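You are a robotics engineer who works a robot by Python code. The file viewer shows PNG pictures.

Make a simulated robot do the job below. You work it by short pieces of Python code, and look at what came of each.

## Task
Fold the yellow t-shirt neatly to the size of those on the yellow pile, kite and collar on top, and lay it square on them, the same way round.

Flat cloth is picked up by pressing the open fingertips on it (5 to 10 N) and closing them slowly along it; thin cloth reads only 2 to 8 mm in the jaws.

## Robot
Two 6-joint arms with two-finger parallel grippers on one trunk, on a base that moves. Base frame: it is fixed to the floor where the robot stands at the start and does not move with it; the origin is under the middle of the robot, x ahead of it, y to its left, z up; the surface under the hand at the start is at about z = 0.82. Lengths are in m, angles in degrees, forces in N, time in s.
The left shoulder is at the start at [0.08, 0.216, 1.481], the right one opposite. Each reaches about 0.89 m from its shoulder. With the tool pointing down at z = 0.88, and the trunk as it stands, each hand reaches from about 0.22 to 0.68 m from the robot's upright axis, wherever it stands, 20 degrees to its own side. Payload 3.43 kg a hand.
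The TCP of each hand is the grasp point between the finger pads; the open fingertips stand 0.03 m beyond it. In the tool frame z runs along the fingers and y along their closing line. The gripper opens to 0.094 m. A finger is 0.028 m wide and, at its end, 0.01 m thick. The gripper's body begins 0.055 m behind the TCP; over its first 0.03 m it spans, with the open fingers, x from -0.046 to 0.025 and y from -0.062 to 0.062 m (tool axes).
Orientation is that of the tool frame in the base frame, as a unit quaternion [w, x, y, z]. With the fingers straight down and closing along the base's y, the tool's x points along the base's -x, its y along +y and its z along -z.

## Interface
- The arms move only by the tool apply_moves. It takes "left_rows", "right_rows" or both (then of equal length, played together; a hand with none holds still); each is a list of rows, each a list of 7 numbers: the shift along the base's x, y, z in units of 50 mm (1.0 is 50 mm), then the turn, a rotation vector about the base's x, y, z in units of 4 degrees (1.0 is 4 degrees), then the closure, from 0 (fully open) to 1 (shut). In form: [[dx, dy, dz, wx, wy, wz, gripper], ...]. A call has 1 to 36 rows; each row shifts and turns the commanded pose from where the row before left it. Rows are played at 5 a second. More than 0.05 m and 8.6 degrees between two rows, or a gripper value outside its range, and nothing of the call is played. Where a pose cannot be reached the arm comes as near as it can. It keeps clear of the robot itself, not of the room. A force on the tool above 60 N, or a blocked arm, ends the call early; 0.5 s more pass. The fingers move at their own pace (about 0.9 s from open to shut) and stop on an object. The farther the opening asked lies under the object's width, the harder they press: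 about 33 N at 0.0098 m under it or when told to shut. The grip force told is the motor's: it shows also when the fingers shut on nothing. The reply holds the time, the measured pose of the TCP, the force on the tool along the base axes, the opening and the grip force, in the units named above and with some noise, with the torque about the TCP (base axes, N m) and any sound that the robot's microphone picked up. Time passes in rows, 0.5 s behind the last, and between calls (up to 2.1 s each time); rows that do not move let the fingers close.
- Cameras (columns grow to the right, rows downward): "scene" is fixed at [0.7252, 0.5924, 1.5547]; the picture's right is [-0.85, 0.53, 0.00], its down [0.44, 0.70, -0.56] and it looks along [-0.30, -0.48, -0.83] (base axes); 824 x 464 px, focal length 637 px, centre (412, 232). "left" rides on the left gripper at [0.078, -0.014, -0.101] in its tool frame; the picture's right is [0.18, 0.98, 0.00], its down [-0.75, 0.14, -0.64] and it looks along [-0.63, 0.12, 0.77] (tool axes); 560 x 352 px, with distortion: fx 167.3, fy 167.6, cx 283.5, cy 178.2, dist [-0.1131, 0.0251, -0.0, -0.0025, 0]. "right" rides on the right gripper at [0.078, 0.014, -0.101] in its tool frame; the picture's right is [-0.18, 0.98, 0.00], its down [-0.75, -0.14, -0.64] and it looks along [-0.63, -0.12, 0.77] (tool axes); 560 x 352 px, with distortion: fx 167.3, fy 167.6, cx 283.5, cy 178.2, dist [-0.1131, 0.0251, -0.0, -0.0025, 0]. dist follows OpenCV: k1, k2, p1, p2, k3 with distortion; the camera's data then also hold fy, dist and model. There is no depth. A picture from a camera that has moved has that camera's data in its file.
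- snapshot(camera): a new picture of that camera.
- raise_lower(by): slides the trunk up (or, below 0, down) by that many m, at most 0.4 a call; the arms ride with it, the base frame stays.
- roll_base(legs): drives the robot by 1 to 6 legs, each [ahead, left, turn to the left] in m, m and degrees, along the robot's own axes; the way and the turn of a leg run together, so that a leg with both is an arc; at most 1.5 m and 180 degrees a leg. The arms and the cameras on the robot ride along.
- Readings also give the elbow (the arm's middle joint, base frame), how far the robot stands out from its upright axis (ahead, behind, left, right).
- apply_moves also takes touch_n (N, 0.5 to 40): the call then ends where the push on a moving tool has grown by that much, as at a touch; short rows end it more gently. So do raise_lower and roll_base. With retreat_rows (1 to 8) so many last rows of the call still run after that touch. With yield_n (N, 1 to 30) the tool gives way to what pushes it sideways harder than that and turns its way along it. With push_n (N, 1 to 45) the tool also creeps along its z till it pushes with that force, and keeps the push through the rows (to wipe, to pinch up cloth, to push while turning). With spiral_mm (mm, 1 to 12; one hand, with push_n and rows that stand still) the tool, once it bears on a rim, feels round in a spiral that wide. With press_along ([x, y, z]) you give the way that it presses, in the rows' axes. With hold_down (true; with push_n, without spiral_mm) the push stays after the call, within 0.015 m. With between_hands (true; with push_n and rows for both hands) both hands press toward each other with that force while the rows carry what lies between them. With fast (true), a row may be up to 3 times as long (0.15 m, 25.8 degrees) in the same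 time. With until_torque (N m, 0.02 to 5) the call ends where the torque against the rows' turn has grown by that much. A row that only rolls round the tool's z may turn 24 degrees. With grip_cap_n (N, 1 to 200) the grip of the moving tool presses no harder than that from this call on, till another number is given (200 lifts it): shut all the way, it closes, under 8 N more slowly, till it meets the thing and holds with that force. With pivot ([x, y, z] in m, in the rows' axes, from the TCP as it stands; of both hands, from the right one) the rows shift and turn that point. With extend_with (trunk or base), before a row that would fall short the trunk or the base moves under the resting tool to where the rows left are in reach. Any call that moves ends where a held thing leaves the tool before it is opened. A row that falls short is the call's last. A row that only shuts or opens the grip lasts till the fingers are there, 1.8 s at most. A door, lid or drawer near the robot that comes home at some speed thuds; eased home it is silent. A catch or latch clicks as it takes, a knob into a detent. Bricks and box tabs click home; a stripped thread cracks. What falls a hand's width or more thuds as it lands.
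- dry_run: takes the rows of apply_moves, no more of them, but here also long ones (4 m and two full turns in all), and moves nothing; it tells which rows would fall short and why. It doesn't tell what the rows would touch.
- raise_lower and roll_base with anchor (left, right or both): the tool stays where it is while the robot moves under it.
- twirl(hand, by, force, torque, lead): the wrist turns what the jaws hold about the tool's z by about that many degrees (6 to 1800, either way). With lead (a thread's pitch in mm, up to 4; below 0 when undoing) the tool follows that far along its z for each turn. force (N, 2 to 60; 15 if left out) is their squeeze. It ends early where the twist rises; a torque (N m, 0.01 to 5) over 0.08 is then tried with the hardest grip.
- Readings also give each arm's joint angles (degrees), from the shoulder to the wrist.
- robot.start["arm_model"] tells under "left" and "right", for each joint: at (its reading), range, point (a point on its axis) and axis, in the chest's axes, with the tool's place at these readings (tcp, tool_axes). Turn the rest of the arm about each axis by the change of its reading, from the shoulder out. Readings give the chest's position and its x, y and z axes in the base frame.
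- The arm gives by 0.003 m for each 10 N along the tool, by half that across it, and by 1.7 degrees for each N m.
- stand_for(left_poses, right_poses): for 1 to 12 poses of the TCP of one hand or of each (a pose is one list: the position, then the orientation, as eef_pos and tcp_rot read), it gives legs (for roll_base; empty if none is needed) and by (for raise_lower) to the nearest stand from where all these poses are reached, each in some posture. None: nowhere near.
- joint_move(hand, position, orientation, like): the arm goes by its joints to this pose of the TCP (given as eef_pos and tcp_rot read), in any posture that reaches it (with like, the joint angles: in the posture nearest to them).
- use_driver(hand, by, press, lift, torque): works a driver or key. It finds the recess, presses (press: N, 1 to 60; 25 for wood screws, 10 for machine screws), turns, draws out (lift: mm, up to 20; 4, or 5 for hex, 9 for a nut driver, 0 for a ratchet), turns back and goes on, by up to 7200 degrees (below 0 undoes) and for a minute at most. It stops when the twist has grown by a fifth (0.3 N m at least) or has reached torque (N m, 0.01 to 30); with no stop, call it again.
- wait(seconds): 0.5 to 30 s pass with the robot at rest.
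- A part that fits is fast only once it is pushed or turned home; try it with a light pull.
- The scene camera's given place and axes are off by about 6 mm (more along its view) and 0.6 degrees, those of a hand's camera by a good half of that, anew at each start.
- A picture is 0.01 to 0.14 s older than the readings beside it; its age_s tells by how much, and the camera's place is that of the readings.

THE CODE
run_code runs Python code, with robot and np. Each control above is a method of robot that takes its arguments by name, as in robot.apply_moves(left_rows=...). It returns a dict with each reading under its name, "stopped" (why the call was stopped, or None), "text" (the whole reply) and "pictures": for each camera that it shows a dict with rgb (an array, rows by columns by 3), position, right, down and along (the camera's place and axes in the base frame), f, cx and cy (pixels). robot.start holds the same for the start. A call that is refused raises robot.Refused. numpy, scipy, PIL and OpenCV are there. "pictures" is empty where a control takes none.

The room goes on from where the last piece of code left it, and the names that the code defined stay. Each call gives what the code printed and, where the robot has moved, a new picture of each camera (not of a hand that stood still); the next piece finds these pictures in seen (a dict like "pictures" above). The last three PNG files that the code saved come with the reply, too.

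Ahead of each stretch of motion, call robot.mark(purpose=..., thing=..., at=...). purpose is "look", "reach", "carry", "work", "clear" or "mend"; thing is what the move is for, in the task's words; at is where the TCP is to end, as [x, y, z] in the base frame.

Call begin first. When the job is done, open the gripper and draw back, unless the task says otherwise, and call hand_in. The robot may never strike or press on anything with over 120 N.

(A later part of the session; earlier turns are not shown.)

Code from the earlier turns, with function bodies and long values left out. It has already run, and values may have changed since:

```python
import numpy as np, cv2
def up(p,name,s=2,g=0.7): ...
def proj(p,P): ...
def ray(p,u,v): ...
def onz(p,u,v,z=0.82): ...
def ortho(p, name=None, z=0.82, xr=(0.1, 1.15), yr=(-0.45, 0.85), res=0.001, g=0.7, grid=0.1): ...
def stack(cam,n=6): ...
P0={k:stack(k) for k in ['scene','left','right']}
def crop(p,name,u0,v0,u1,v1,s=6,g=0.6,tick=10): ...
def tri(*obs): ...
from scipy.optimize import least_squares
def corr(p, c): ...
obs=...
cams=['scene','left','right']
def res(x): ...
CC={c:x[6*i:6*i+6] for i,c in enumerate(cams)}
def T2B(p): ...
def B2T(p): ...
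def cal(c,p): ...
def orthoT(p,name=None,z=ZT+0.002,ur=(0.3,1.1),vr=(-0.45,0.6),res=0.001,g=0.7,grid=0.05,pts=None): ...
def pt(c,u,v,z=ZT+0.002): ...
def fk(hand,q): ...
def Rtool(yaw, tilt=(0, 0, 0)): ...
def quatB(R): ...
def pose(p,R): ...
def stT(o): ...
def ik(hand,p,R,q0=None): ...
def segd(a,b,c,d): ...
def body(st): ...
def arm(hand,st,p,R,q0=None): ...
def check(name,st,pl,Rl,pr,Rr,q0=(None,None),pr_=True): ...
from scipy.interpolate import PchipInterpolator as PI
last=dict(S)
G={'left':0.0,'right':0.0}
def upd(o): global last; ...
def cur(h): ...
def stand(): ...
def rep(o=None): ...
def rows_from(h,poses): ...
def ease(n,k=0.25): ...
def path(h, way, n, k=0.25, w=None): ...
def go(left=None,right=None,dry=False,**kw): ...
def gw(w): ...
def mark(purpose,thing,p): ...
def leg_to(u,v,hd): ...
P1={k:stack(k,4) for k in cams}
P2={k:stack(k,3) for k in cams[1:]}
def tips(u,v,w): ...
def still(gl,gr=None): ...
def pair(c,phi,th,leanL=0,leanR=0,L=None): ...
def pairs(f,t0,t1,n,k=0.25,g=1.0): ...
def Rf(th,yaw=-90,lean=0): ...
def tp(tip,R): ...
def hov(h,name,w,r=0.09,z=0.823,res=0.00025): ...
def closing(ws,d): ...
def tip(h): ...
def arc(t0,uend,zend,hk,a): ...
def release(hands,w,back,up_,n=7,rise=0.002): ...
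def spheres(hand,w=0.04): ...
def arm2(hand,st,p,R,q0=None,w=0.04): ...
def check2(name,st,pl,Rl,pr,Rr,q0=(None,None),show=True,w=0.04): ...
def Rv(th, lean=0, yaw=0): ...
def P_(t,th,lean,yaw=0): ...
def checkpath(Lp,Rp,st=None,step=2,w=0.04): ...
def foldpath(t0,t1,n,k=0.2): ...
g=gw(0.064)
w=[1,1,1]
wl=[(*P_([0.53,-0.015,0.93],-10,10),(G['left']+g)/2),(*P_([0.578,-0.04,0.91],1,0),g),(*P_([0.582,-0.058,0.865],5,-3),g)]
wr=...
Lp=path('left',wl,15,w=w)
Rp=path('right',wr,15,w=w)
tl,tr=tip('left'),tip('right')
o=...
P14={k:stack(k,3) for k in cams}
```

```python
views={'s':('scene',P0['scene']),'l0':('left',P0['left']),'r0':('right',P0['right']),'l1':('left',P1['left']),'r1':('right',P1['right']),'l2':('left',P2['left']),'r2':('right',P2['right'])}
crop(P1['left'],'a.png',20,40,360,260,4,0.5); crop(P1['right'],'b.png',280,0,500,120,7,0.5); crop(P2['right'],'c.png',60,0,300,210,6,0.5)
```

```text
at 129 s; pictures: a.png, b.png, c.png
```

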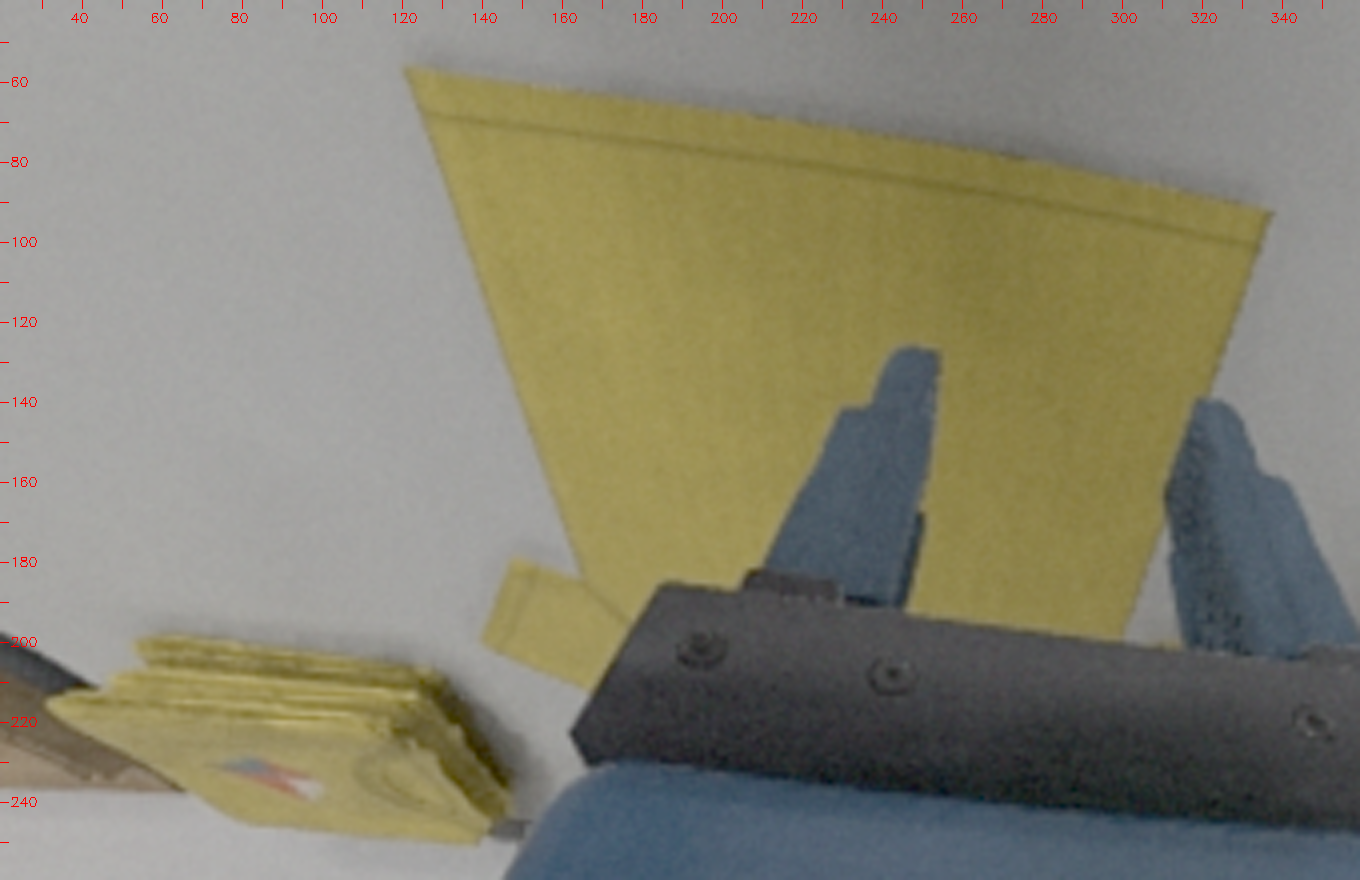

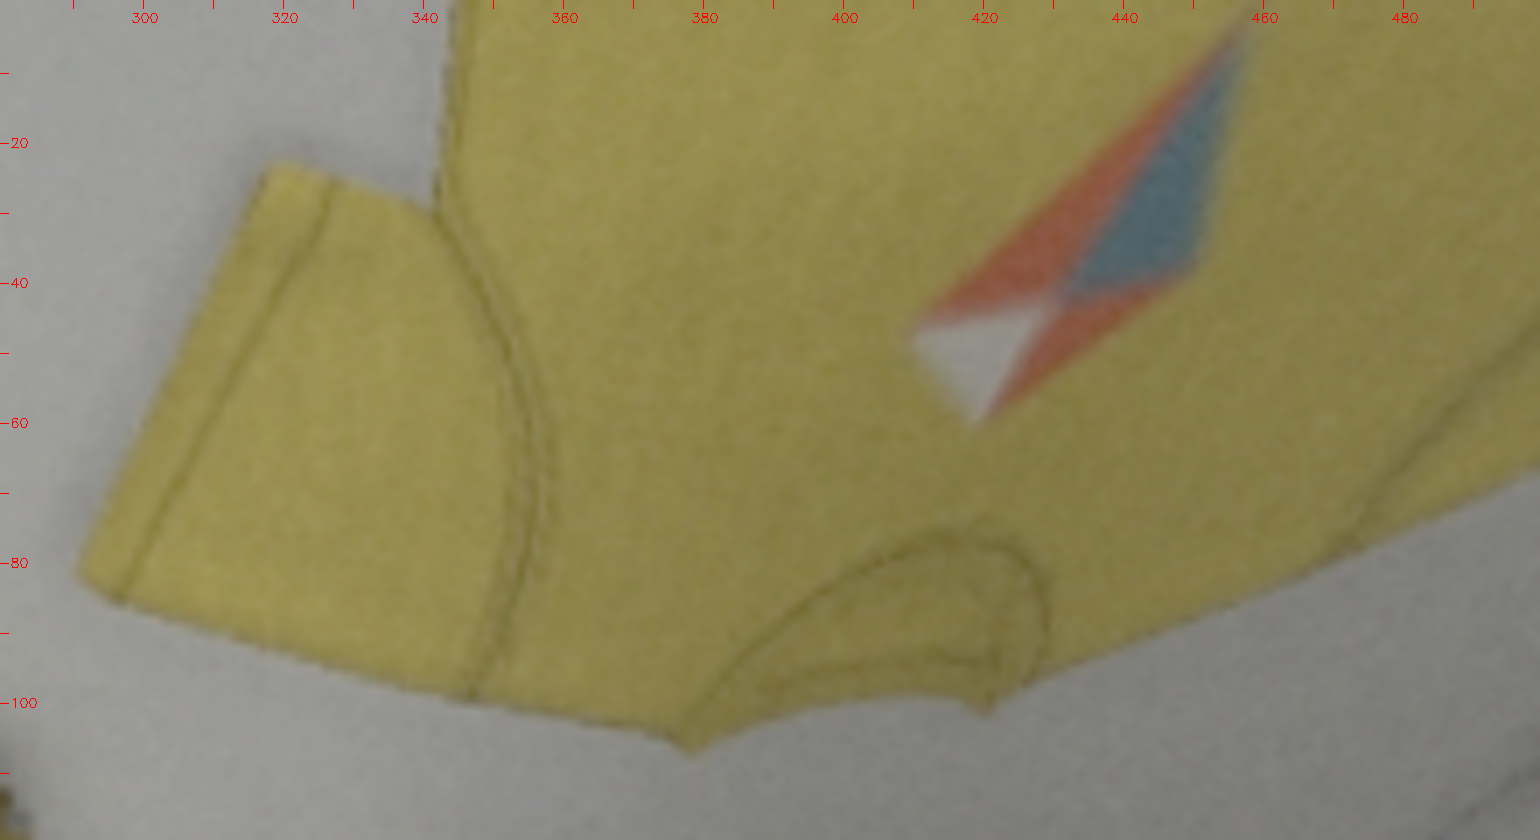

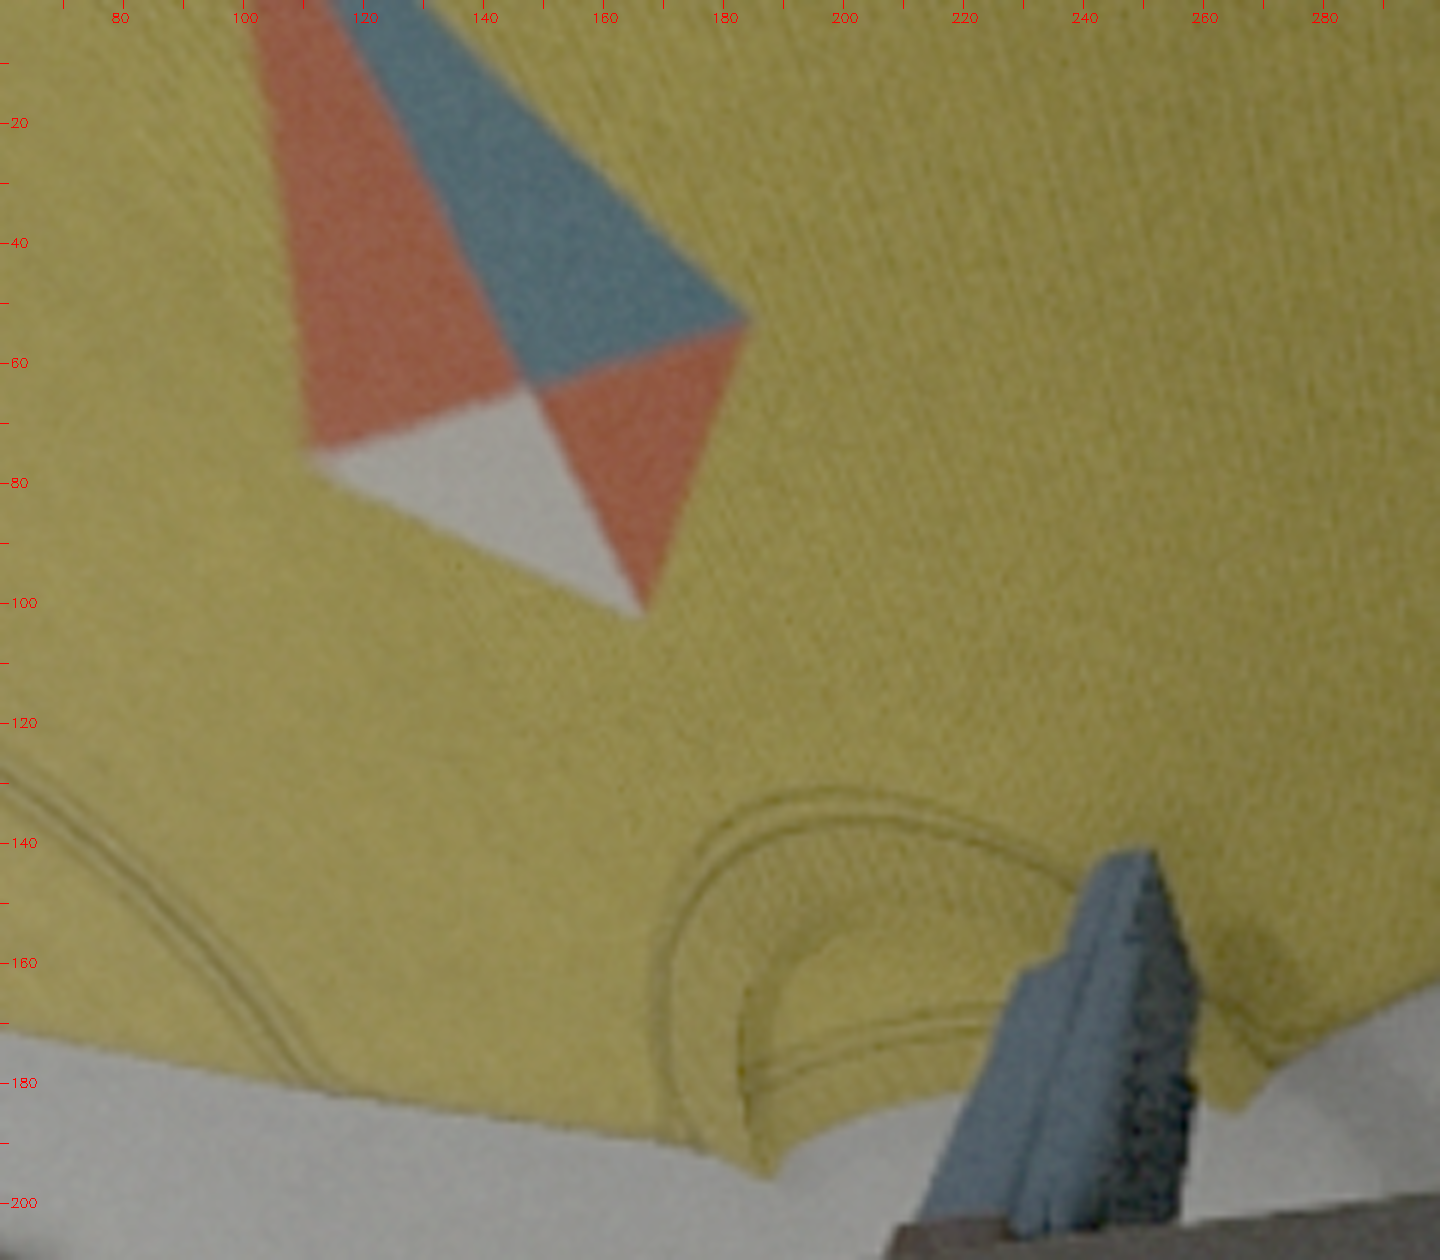

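```python
key_={'scene':'s','left':'l0','right':'r0'}
obs2={n:{key_[c]:uv for c,uv in d.items()} for n,d in obs.items()}
def add(n,**k): obs2.setdefault(n,{}).update(k)
add('hemR',l1=(120.3,56)); add('hemL',l1=(337.7,92.3),s=(674,337)); add('slvlowR',l1=(147,179),r1=(318,22.3))
add('slvtopR',s=(232,349.5),l1=(139.5,200),r1=(290.5,82)); add('pitR',l1=(165.3,185),r1=(341.7,29.3))
add('kite',r1=(430.3,42.3),r2=(147.7,64.3)); add('kiteR',r1=(408.5,47.7),r2=(110.7,76.5)); add('kiteL',r1=(451,37.7),r2=(185,52.5)); add('kitetop',r1=(419,61.3),r2=(167,103.3))
add('shR',r1=(347,99.7),r2=(112,181.5)); add('neckR',r0=(428.5,149.5),r1=(378.5,107.5),r2=(187.5,196.3)); add('neckL',r0=(468,133.5),r1=(420.3,102),r2=(265.7,185.3))
add('pk',l1=(88,234.5),r1=(234,152.7)); add('pc',l1=(31,215.7),r1=(187.5,139))
add('pkb',s=(21,310),r1=(217.5,155)); add('pn1',s=(157,367),r1=(282.5,126.5)); add('pn2',s=(85,438),r1=(289.3,152.5)); add('pc3',s=(35,452),r1=(284,162.5),l1=(139.5,250.5))
add('pc4',l0=(143,251),l1=(80,245.5))
names2=list(obs2); pile=[n for n in names2 if n in('pk','pc','pkb','pn1','pn2','pc3','pc4')]
X0=np.array([tri(*[(cal(views[v][0],views[v][1]),*uv) for v,uv in obs2[n].items()])[0] for n in names2])
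def res2(x):
    Cv={v:corr(p,x[6*cams.index(c):6*cams.index(c)+6]) for v,(c,p) in views.items()}
    X=x[18:].reshape(-1,3); o=[]
    for n,Xn in zip(names2,X):
        sg=1.2 if n in pile else 0.7
        for v,uv in obs2[n].items():
            a,b=proj(Cv[v],Xn); o+=[(a-uv[0])/sg,(b-uv[1])/sg]
        if n not in pile: o.append((Xn[2]-(0.820 if n=='tcorner' else 0.8225))/0.001)
    o+=list(x[0:3]/[0.004,0.004,0.008])+list(x[3:6]/np.radians(0.45))
    for i in (1,2): o+=list(x[6*i:6*i+3]/0.0025)+list(x[6*i+3:6*i+6]/np.radians(0.25))
    return np.array(o,float)
sol=least_squares(res2,np.r_[np.concatenate([CC[c] for c in cams]),X0.ravel()],loss='soft_l1')
x=sol.x; print(sol.cost,len(sol.fun),np.abs(sol.fun).max())
CC={c:x[6*i:6*i+6] for i,c in enumerate(cams)}
for c in cams: print(c,CC[c][:3].round(4),np.degrees(CC[c][3:]).round(2))
for n,X in zip(names2,x[18:].reshape(-1,3)): print(n,B2T(X).round(4))
orthoT(cal('scene',P0['scene']),'a.png',z=0.868,ur=(0.76,1.02),vr=(-0.36,-0.04),res=0.0003,grid=0.02);orthoT(cal('right',P1['right']),'b.png',z=0.868,ur=(0.76,1.02),vr=(-0.36,-0.04),res=0.0003,grid=0.02);
```

```text
30.889955189522123 182 4.198762297452764
scene [0.001  0.0057 0.0045] [-0.53  0.09  0.6 ]
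left [ 0.001   0.0064 -0.0014] [-0.28  0.27 -0.11]
right [-0.0007  0.0024 -0.0034] [-0.03  0.04  0.14]
kite [0.7411 0.1916 0.8226]
kitebot [0.696  0.1973 0.8227]
kiteR [0.7417 0.1548 0.8227]
kiteL [0.7414 0.2249 0.8224]
kitetop [0.7723 0.1889 0.8223]
hemR [0.4346 0.0313 0.8225]
slvlowR [ 0.6806 -0.0071  0.8232]
pitR [0.6977 0.0303 0.8219]
shR [0.8399 0.0552 0.8227]
shL [0.8363 0.3371 0.8234]
tail [0.6643 0.2329 0.8224]
tcorner [ 0.3517 -0.3935  0.82  ]
pk [ 0.8944 -0.23    0.8736]
pc [ 0.813  -0.3059  0.8736]
hemL [0.4342 0.363  0.8225]
slvtopR [ 0.7705 -0.0623  0.8224]
neckR [0.8829 0.1433 0.8216]
neckL [0.8834 0.2506 0.8218]
pkb [ 0.8919 -0.2756  0.8708]
pn1 [ 0.8429 -0.0943  0.8648]
pn2 [ 0.9416 -0.0928  0.8675]
pc3 [ 0.9813 -0.1188  0.8725]
pc4 [ 1.0086 -0.3327  0.8621]
at 129 s; pictures: a.png, b.png
```

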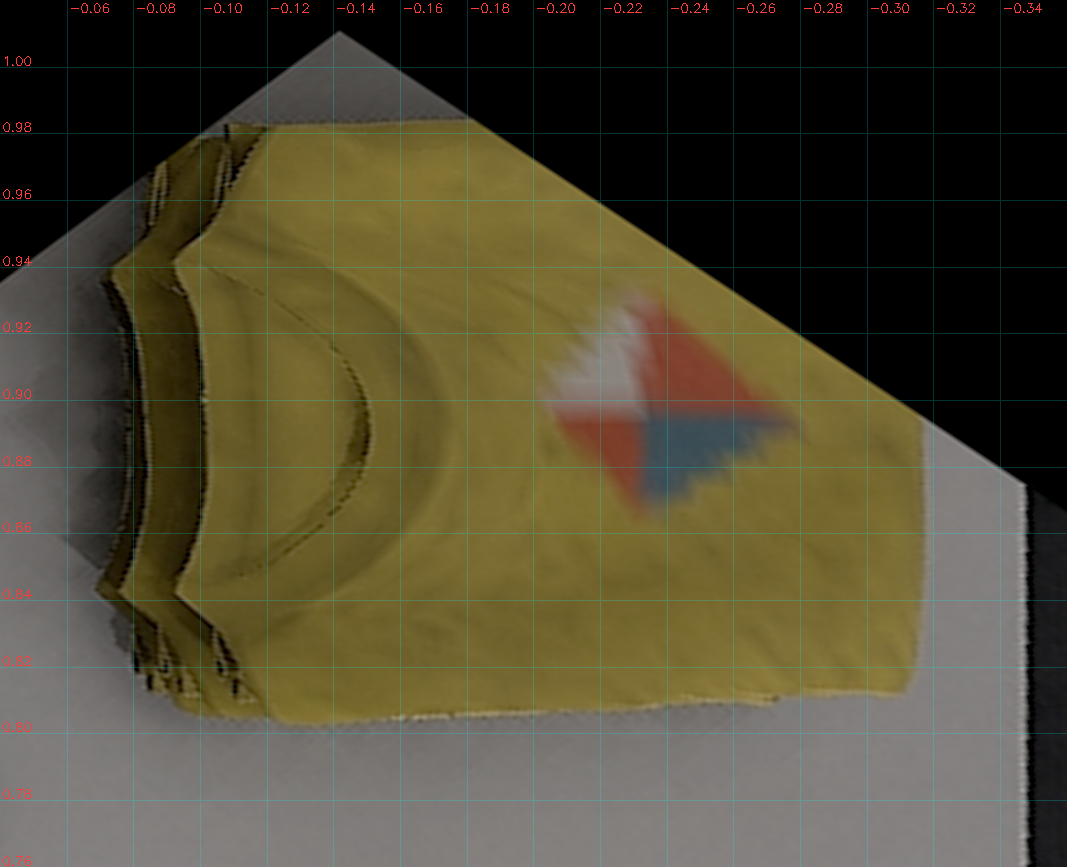

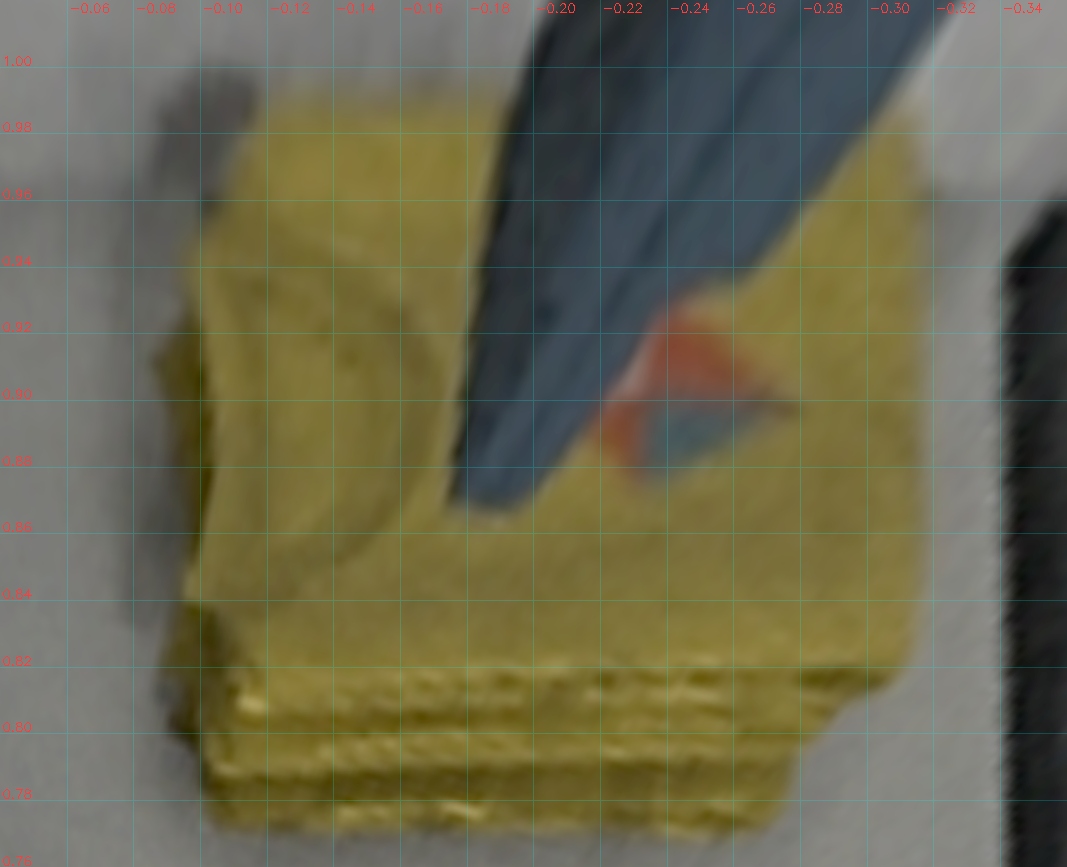

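```python
SP=0.137
def pk(u,v,z,tf,lf,tn,ln,yaw=0):
    e=np.array([np.cos(np.radians(yaw)),np.sin(np.radians(yaw)),0]); c=np.array([u,v,z])
    return (*P_(c+e*SP/2,tf,lf,yaw),*P_(c-e*SP/2,tn,ln,yaw))
def pkpath(Kk,n,k=0.2,t0=0,t1=1):
    ts=np.r_[0,np.cumsum(np.linalg.norm(np.diff(Kk[:,:3],axis=0),axis=1))]; ts/=ts[-1]; f=PI(ts,Kk); Lp=[];Rp=[]
    for s_ in ease(n,k):
        a=pk(*f(t0+(t1-t0)*s_)); Lp.append((a[0],a[1],1.0)); Rp.append((a[2],a[3],1.0))
    return Lp,Rp
KL=np.array([[0.514,-0.056,0.8725,3,-2,3,13,0],[0.52,-0.05,0.95,-2,3,0,19,0],[0.565,-0.05,1.02,-12,12,-4,30,0],[0.665,-0.055,1.075,-28,16,-12,36,0]])
Lp,Rp=pkpath(KL,16); checkpath(Lp,Rp,step=2,w=0.01); go(left=Lp,right=Rp,dry=True)
KP=np.array([[0.895,-0.316,1.07,-52,16,-22,32,0],[0.895,-0.305,1.043,-52,15,-22,30,0],[0.895,-0.25,1.022,-52,13,-23,27,0],[0.894,-0.20,0.975,-50,10,-24,23,0],[0.893,-0.172,0.935,-48,8,-25,20,0],[0.893,-0.156,0.905,-46,7,-25,18,0]])
for st3 in [(0.19,0.015,-18,-0.2),(0.17,0.02,-20,-0.22)]:
    print(st3); q=(None,None)
    for kk in KP: q=check2('lay',st3,*pk(*kk),q,w=0.012)
a=[pk(*KP[0]),pk(*KP[-1])]
o_=robot.stand_for(left_poses=[pose(b[0],b[1]) for b in a],right_poses=[pose(b[2],b[3]) for b in a]); print(o_['text'])
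```

```text
0        eL 0.000 eR 0.000 gap 0.014 body 0.051 zmin 0.943 umax 0.636 [-41.  34.  56.  -1. -93.  41.] [-18. -19. 122.  -1. -89.  18.]
2        eL 0.000 eR 0.000 gap 0.013 body 0.051 zmin 0.972 umax 0.634 [-40.  32.  65.  -1. -98.  40.] [-20. -19. 127.  -3. -93.  20.]
4        eL 0.000 eR 0.000 gap 0.011 body 0.052 zmin 1.015 umax 0.634 [ -39.   30.   76.   -0. -103.   39.] [-23. -19. 133.  -7. -97.  21.]
6        eL 0.000 eR 0.000 gap 0.009 body 0.054 zmin 1.051 umax 0.642 [ -38.   29.   85.    0. -104.   39.] [-26. -17. 138. -12. -99.  21.]
8        eL 0.000 eR 0.000 gap 0.005 body 0.057 zmin 1.073 umax 0.663 [ -35.   29.   89.    2. -101.   38.] [ -26.  -13.  139.  -16. -100.   19.]
10       eL 0.000 eR 0.000 gap 0.005 body 0.060 zmin 1.081 umax 0.691 [-32.  31.  88.   7. -98.  37.] [ -26.   -8.  138.  -19. -102.   15.]
12       eL 0.000 eR 0.000 gap 0.005 body 0.063 zmin 1.095 umax 0.727 [-28.  35.  84.  12. -94.  35.] [ -25.   -1.  135.  -22. -102.   11.]
14       eL 0.000 eR 0.000 gap 0.006 body 0.064 zmin 1.092 umax 0.754 [-26.  38.  80.  16. -90.  34.] [ -24.    3.  131.  -23. -102.    8.]
15       eL 0.000 eR 0.000 gap 0.006 body 0.064 zmin 1.092 umax 0.758 [-26.  38.  79.  17. -89.  34.] [ -23.    4.  130.  -23. -102.    8.]
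DRY [(np.float64(0.44), np.float64(3.8)), (np.float64(0.43), np.float64(3.4))] every row is in reach
(0.19, 0.015, -18, -0.2)
lay      eL 0.000 eR 0.000 gap 0.013 body 0.065 zmin 0.981 umax 0.988 [-12.  64.  42.  35. -65.  35.] [ -15.   42.   98.  -17. -104.  -19.]
lay      eL 0.000 eR 0.000 gap 0.014 body 0.065 zmin 0.974 umax 0.989 [-11.  62.  42.  37. -64.  32.] [ -16.   40.   96.  -19. -103.  -17.]
lay      eL 0.000 eR 0.000 gap 0.014 body 0.065 zmin 0.973 umax 0.993 [ -7.  56.  51.  40. -71.  30.] [ -23.   40.   92.  -24. -104.  -12.]
lay      eL 0.000 eR 0.000 gap 0.014 body 0.063 zmin 0.971 umax 0.996 [ -2.  53.  50.  42. -74.  24.] [ -29.   40.   84.  -27. -102.   -5.]
lay      eL 0.000 eR 0.000 gap 0.012 body 0.060 zmin 0.944 umax 0.999 [ -0.  52.  46.  43. -74.  18.] [ -32.   40.   77.  -28. -100.    0.]
lay      eL 0.000 eR 0.000 gap 0.008 body 0.059 zmin 0.918 umax 1.000 [  1.  52.  41.  43. -73.  15.] [-34.  41.  70. -28. -97.   4.]
(0.17, 0.02, -20, -0.22)
lay      eL 0.000 eR 0.000 gap 0.013 body 0.065 zmin 0.988 umax 0.988 [-10.  69.  35.  36. -63.  33.] [ -17.   48.   91.  -17. -103.  -19.]
lay      eL 0.000 eR 0.000 gap 0.014 body 0.065 zmin 0.980 umax 0.989 [ -9.  67.  35.  38. -63.  31.] [ -18.   46.   89.  -18. -102.  -17.]
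lay      eL 0.000 eR 0.000 gap 0.014 body 0.065 zmin 0.980 umax 0.993 [ -4.  60.  46.  40. -70.  29.] [ -24.   46.   85.  -23. -102.  -12.]
lay      eL 0.000 eR 0.000 gap 0.014 body 0.062 zmin 0.977 umax 0.996 [  0.  57.  46.  43. -74.  23.] [ -30.   45.   77.  -26. -101.   -5.]
lay      eL 0.000 eR 0.000 gap 0.012 body 0.059 zmin 0.944 umax 0.999 [  2.  56.  41.  43. -74.  18.] [-33.  46.  70. -28. -98.   0.]
lay      eL 0.000 eR 0.000 gap 0.008 body 0.058 zmin 0.918 umax 1.000 [  3.  56.  36.  43. -73.  14.] [-34.  46.  63. -28. -96.   4.]
legs: [[0.075, -0.075, 0.0], [0.0, 0.0, -30.0]]
by: -0.3
at 129 s; pictures: scene
```

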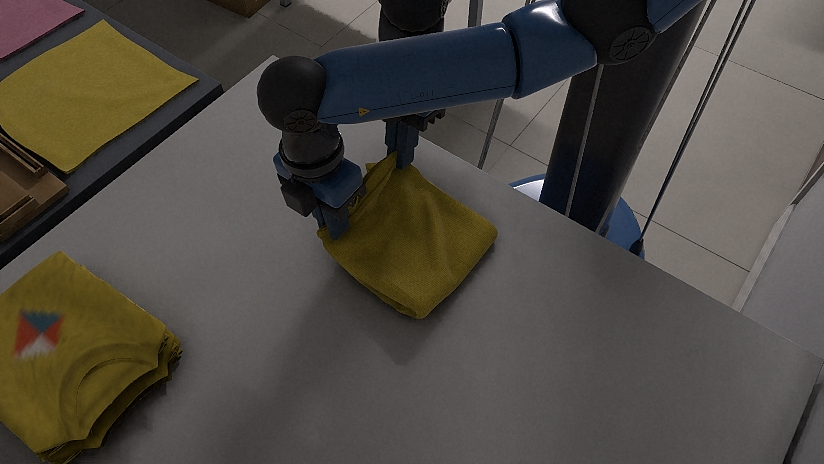

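```python
KL=np.array([[0.514,-0.056,0.8725,3,-2,3,13,0],[0.52,-0.05,0.95,-2,2,0,20,0],[0.565,-0.048,1.02,-14,9,-3,30,0],[0.665,-0.05,1.075,-32,13,-11,35,0]])
Lp,Rp=pkpath(KL,16); checkpath(Lp,Rp,step=4,w=0.01)
mark('carry','folded yellow t-shirt',pk(*KP[-1])[0])
o=go(left=Lp,right=Rp)
P15={k:stack(k,3) for k in cams}
crop(P15['scene'],'c.png',120,100,460,400,4,0.55); up(P15['left'],'a.png',2,0.5); up(P15['right'],'b.png',2,0.5)
```

```text
0        eL 0.000 eR 0.000 gap 0.014 body 0.051 zmin 0.943 umax 0.636 [-41.  34.  56.  -1. -93.  41.] [-18. -19. 122.  -1. -89.  18.]
4        eL 0.000 eR 0.000 gap 0.015 body 0.052 zmin 1.014 umax 0.635 [ -39.   30.   75.    0. -103.   39.] [-24. -19. 133.  -8. -96.  22.]
8        eL 0.000 eR 0.000 gap 0.015 body 0.058 zmin 1.073 umax 0.668 [ -34.   30.   88.    6. -102.   37.] [ -26.  -13.  139.  -15. -100.   19.]
12       eL 0.000 eR 0.000 gap 0.015 body 0.063 zmin 1.096 umax 0.732 [-26.  35.  83.  18. -94.  34.] [ -24.   -1.  134.  -21. -103.   11.]
15       eL 0.000 eR 0.000 gap 0.016 body 0.065 zmin 1.094 umax 0.763 [-23.  38.  78.  23. -89.  32.] [ -24.    4.  130.  -22. -104.    9.]
stopped: None t 132.7 []
left tcp [ 0.7266 -0.0343  1.0992] tip [ 0.7333 -0.0498  1.0744] z [ 0.22 -0.52 -0.83] y [ 0.    0.85 -0.53] F [-1.5  0.1 -0.8] w 0.0069 g 24.2 [-23.  38.   0.  78.  23. -90.  32.]
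right tcp [ 0.5799 -0.0446  1.0986] tip [ 0.5972 -0.0494  1.0746] z [ 0.58 -0.16 -0.8 ] y [ 0.    0.98 -0.2 ] F [ 0.7 -1.8  0.5] w 0.0057 g 15.7 [ -24.    5.    0.  130.  -23. -103.    8.]
stand [ 0.091  0.077 -0.1   -0.055]
at 133 s; pictures: scene, right, left, c.png, a.png, b.png
```

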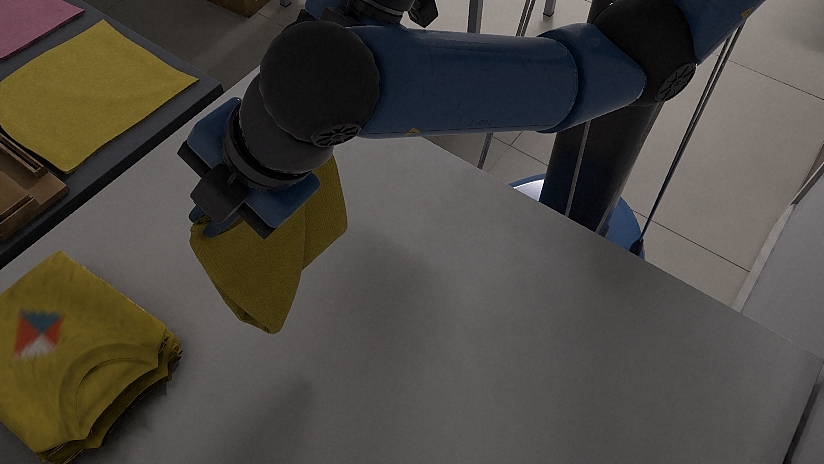

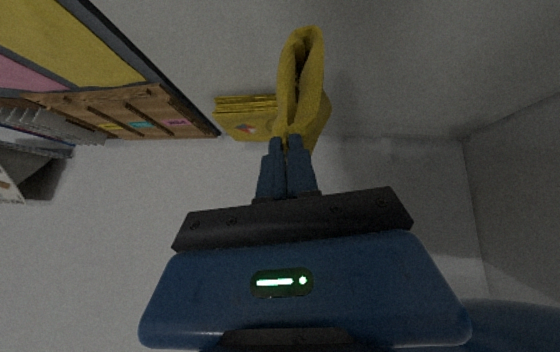

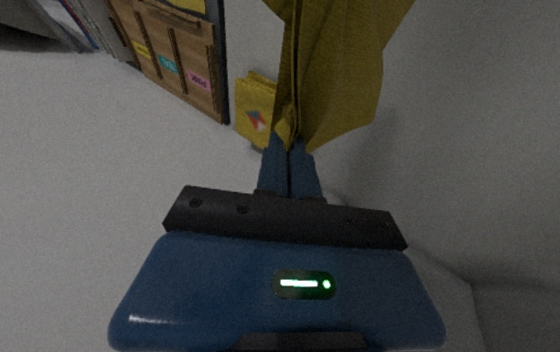

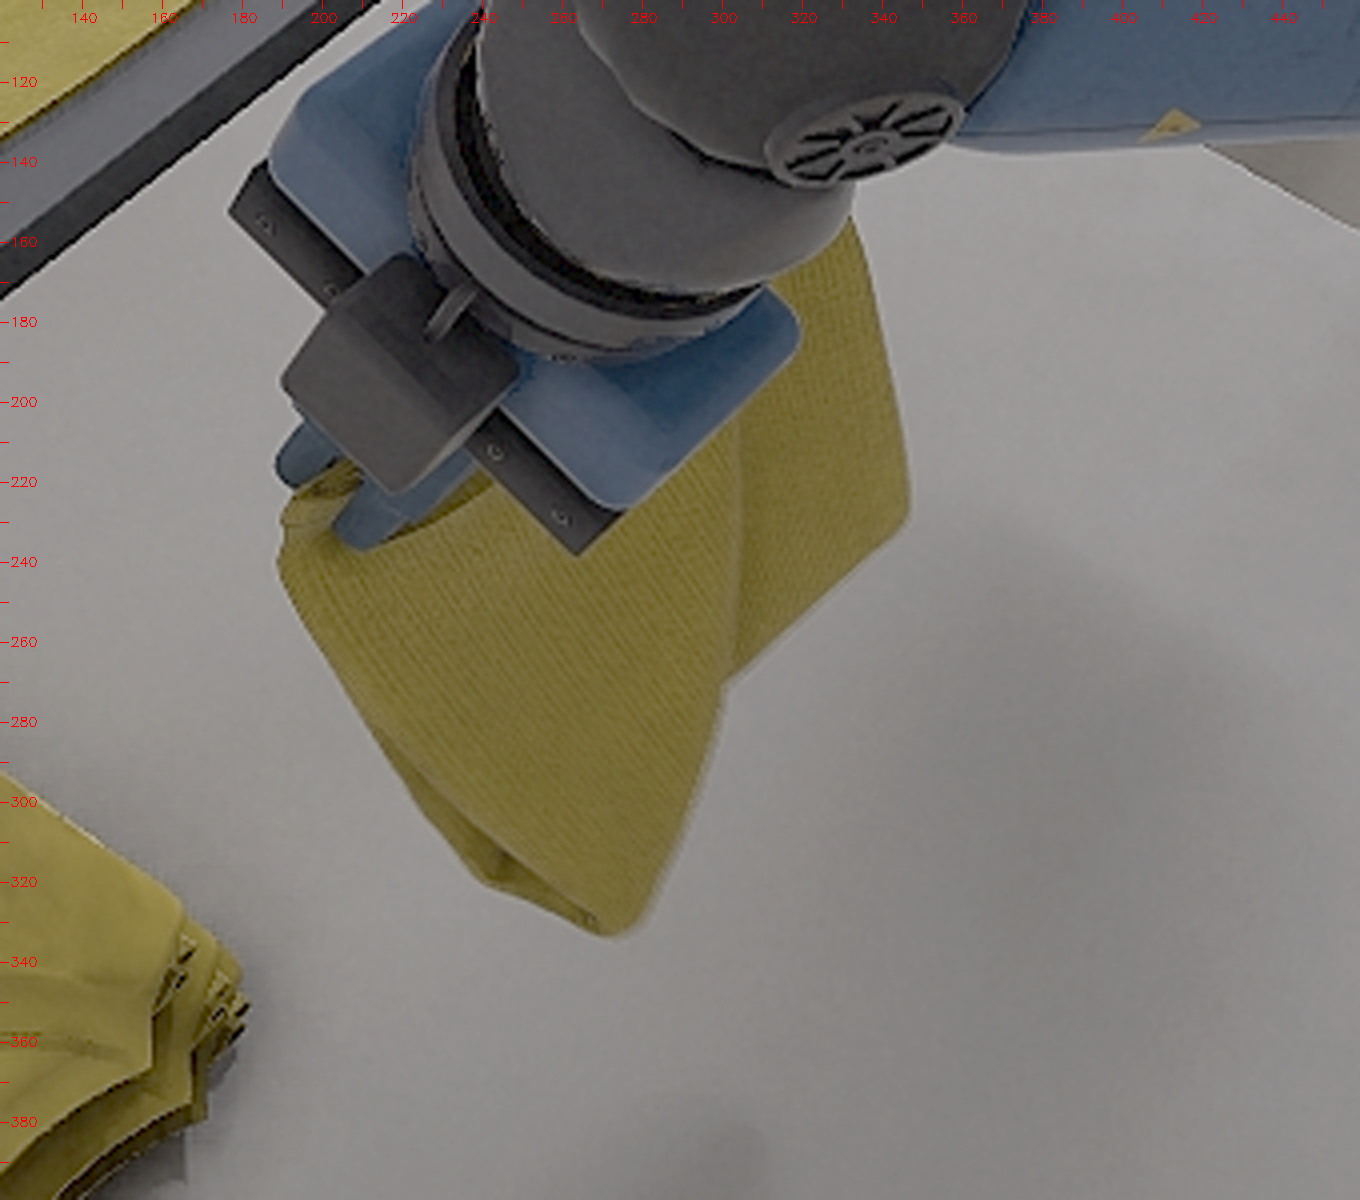

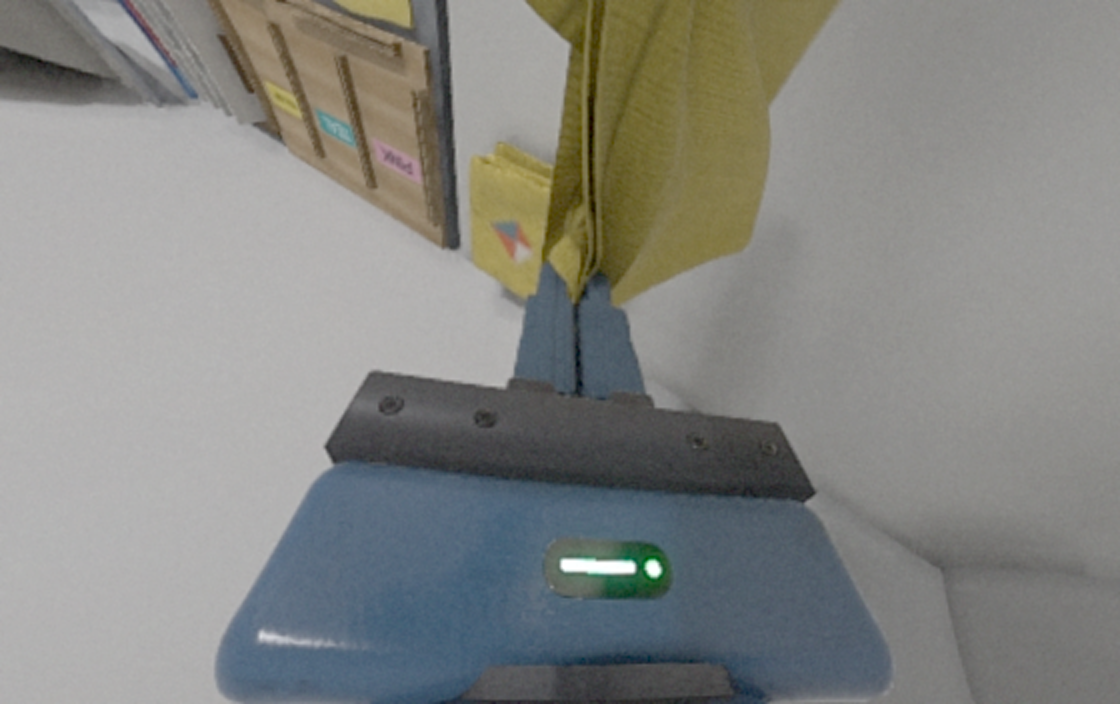

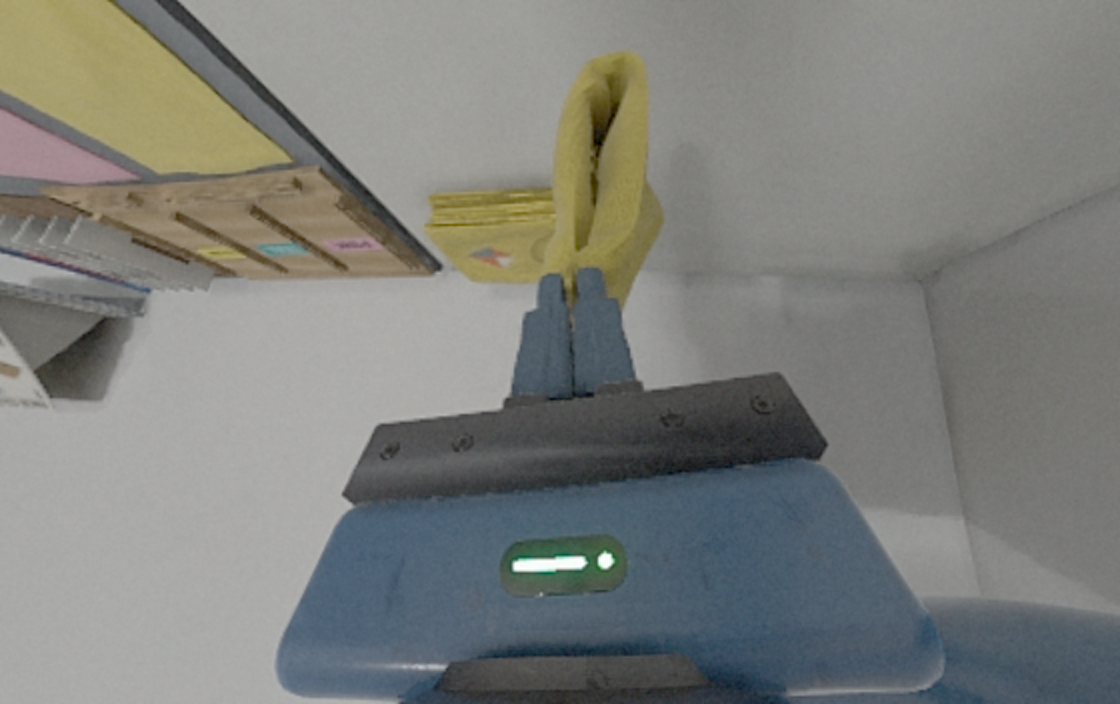

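```python
mark('carry','folded yellow t-shirt',pk(*KP[-1])[0])
o=upd(robot.roll_base(legs=[leg_to(0.18,0.015,-20)])); rep(o)
c=(tip('left')+tip('right'))/2; yw=np.degrees(np.arctan2(*(tip('left')-tip('right'))[[1,0]])); print(c,yw)
KC=np.array([[*c,-32,13,-11,35,yw],[0.86,-0.315,1.078,-46,16,-19,33,-2]])
Lp,Rp=pkpath(KC,12,k=0.35); checkpath(Lp,Rp,step=3,w=0.01); go(left=Lp,right=Rp,dry=True)
st3=stand()[:3]+(-0.21,)
q=check2('low',st3,*pk(*KC[-1]),w=0.01)
for kk in KP: q=check2('lay',st3,*pk(*kk),q,w=0.012)
```

```text
stopped: None t 135.7 []
left tcp [ 0.7386 -0.3108  1.0979] tip [ 0.7396 -0.3276  1.0731] z [ 0.03 -0.56 -0.83] y [ 0.29  0.8  -0.53] F [-1.5  2.  -2.1] w 0.0069 g 24.4 [-23.  38.   0.  78.  23. -89.  32.]
right tcp [ 0.5974 -0.2699  1.0981] tip [ 0.612  -0.2803  1.074 ] z [ 0.49 -0.35 -0.8 ] y [ 0.34  0.92 -0.19] F [ 0.3 -1.9  0.6] w 0.0055 g 15.6 [ -24.    5.    0.  130.  -23. -103.    8.]
stand [ 1.77e-01  1.40e-02 -2.03e+01 -5.50e-02]
[ 0.67578772 -0.3039707   1.07356362] -20.31422376198531
0        eL 0.000 eR 0.000 gap 0.016 body 0.065 zmin 1.076 umax 0.789 [-23.  39.  76.  23. -89.  32.] [ -23.    5.  129.  -22. -103.    8.]
3        eL 0.000 eR 0.000 gap 0.015 body 0.065 zmin 1.065 umax 0.829 [-20.  42.  70.  25. -83.  32.] [ -21.   11.  122.  -20. -100.    3.]
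6        eL 0.000 eR 0.000 gap 0.013 body 0.065 zmin 1.041 umax 0.894 [-15.  47.  57.  28. -71.  31.] [-19.  19. 109. -17. -95.  -4.]
9        eL 0.000 eR 0.000 gap 0.011 body 0.065 zmin 1.063 umax 0.945 [-12.  54.  41.  32. -59.  29.] [-17.  27.  97. -15. -89. -10.]
11       eL 0.000 eR 0.000 gap 0.011 body 0.065 zmin 1.068 umax 0.955 [-12.  56.  37.  33. -57.  28.] [-17.  28.  95. -15. -88. -11.]
DRY [(np.float64(0.47), np.float64(3.2)), (np.float64(0.47), np.float64(2.5))] every row is in reach
low      eL 0.000 eR 0.000 gap 0.011 body 0.065 zmin 0.974 umax 0.955 [-12.  62.  53.  28. -76.  40.] [ -17.   43.  101.  -16. -108.  -17.]
lay      eL 0.000 eR 0.000 gap 0.013 body 0.065 zmin 0.989 umax 0.988 [ -9.  65.  42.  35. -66.  35.] [ -18.   46.   92.  -17. -103.  -18.]
lay      eL 0.000 eR 0.000 gap 0.014 body 0.065 zmin 0.981 umax 0.989 [ -8.  63.  42.  37. -65.  32.] [ -19.   44.   90.  -19. -101.  -16.]
lay      eL 0.000 eR 0.000 gap 0.014 body 0.064 zmin 0.982 umax 0.993 [ -4.  57.  50.  40. -72.  30.] [ -25.   44.   86.  -23. -102.  -11.]
lay      eL 0.000 eR 0.000 gap 0.014 body 0.061 zmin 0.980 umax 0.996 [  1.  54.  50.  43. -75.  24.] [ -31.   44.   78.  -27. -100.   -4.]
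lay      eL 0.000 eR 0.000 gap 0.012 body 0.059 zmin 0.944 umax 0.999 [  3.  53.  46.  43. -75.  18.] [-34.  44.  70. -28. -98.   1.]
lay      eL 0.000 eR 0.000 gap 0.008 body 0.057 zmin 0.918 umax 1.000 [  4.  53.  41.  43. -74.  15.] [-35.  45.  64. -28. -95.   5.]
at 136 s; pictures: scene, right, left
```

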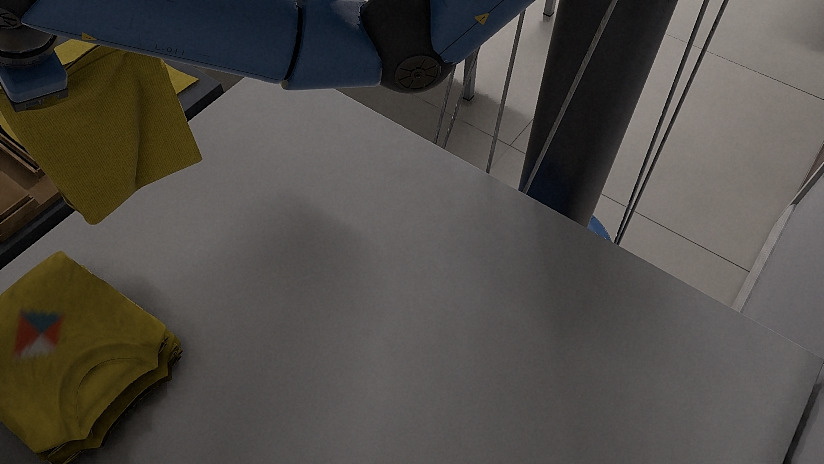

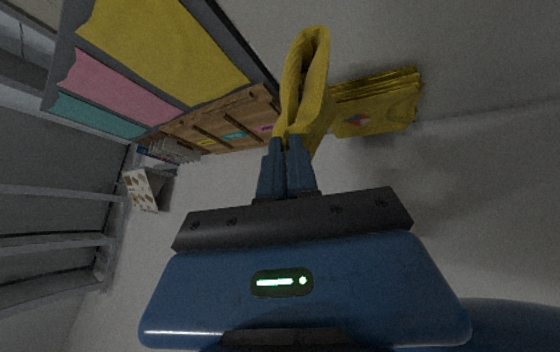

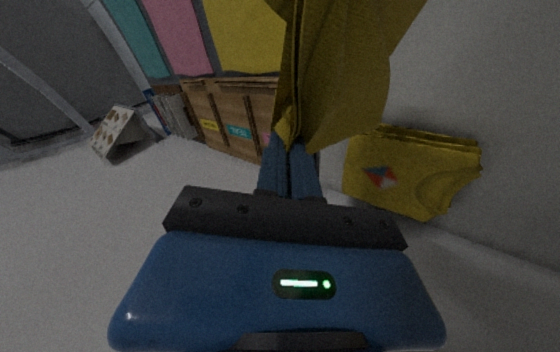

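```python
P16={k:stack(k,4) for k in cams}
orthoT(cal('left',P16['left']),'a.png',z=0.871,ur=(0.76,1.02),vr=(-0.36,-0.04),res=0.0003,grid=0.02)
KC[1,2]=1.083
Lp,Rp=pkpath(KC,13,k=0.35)
mark('carry','folded yellow t-shirt',pk(*KP[-1])[0])
o=go(left=Lp,right=Rp)
if o and o['stopped'] is None:
    o=upd(robot.raise_lower(by=-0.155,anchor='both')); rep(o)
    P17={k:stack(k,3) for k in cams}
    up(P17['left'],'b.png',2,0.5); up(P17['right'],'c.png',2,0.5)
```

```text
stopped: None t 141.7 []
left tcp [ 0.9206 -0.2953  1.1036] tip [ 0.9282 -0.3162  1.0835] z [ 0.26 -0.7  -0.67] y [ 0.02  0.7  -0.72] F [-1.9 -1.  -0.3] w 0.0069 g 24.1 [-12.  55.   0.  41.  32. -58.  30.]
right tcp [ 0.7748 -0.3028  1.1079] tip [ 0.791  -0.3116  1.0842] z [ 0.54 -0.29 -0.79] y [ 0.04  0.94 -0.33] F [ 0.7 -2.5  1.7] w 0.0055 g 14.9 [-17.  28.   0.  96. -15. -89. -11.]
stand [ 1.77e-01  1.40e-02 -2.03e+01 -5.50e-02]
stopped: None t 144.7 []
left tcp [ 0.9208 -0.2954  1.104 ] tip [ 0.9284 -0.3163  1.0839] z [ 0.26 -0.7  -0.67] y [ 0.02  0.7  -0.72] F [-2.5 -0.8 -1.4] w 0.0069 g 23.7 [-12.  62.   0.  55.  28. -77.  41.]
right tcp [ 0.775  -0.3029  1.1082] tip [ 0.7912 -0.3117  1.0845] z [ 0.54 -0.29 -0.79] y [ 0.04  0.94 -0.33] F [ 0.3 -3.2  1.1] w 0.0055 g 15.0 [ -17.   43.    0.  102.  -16. -109.  -17.]
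stand [ 1.77e-01  1.40e-02 -2.03e+01 -2.09e-01]
at 145 s; pictures: scene, right, left, a.png, b.png, c.png
```

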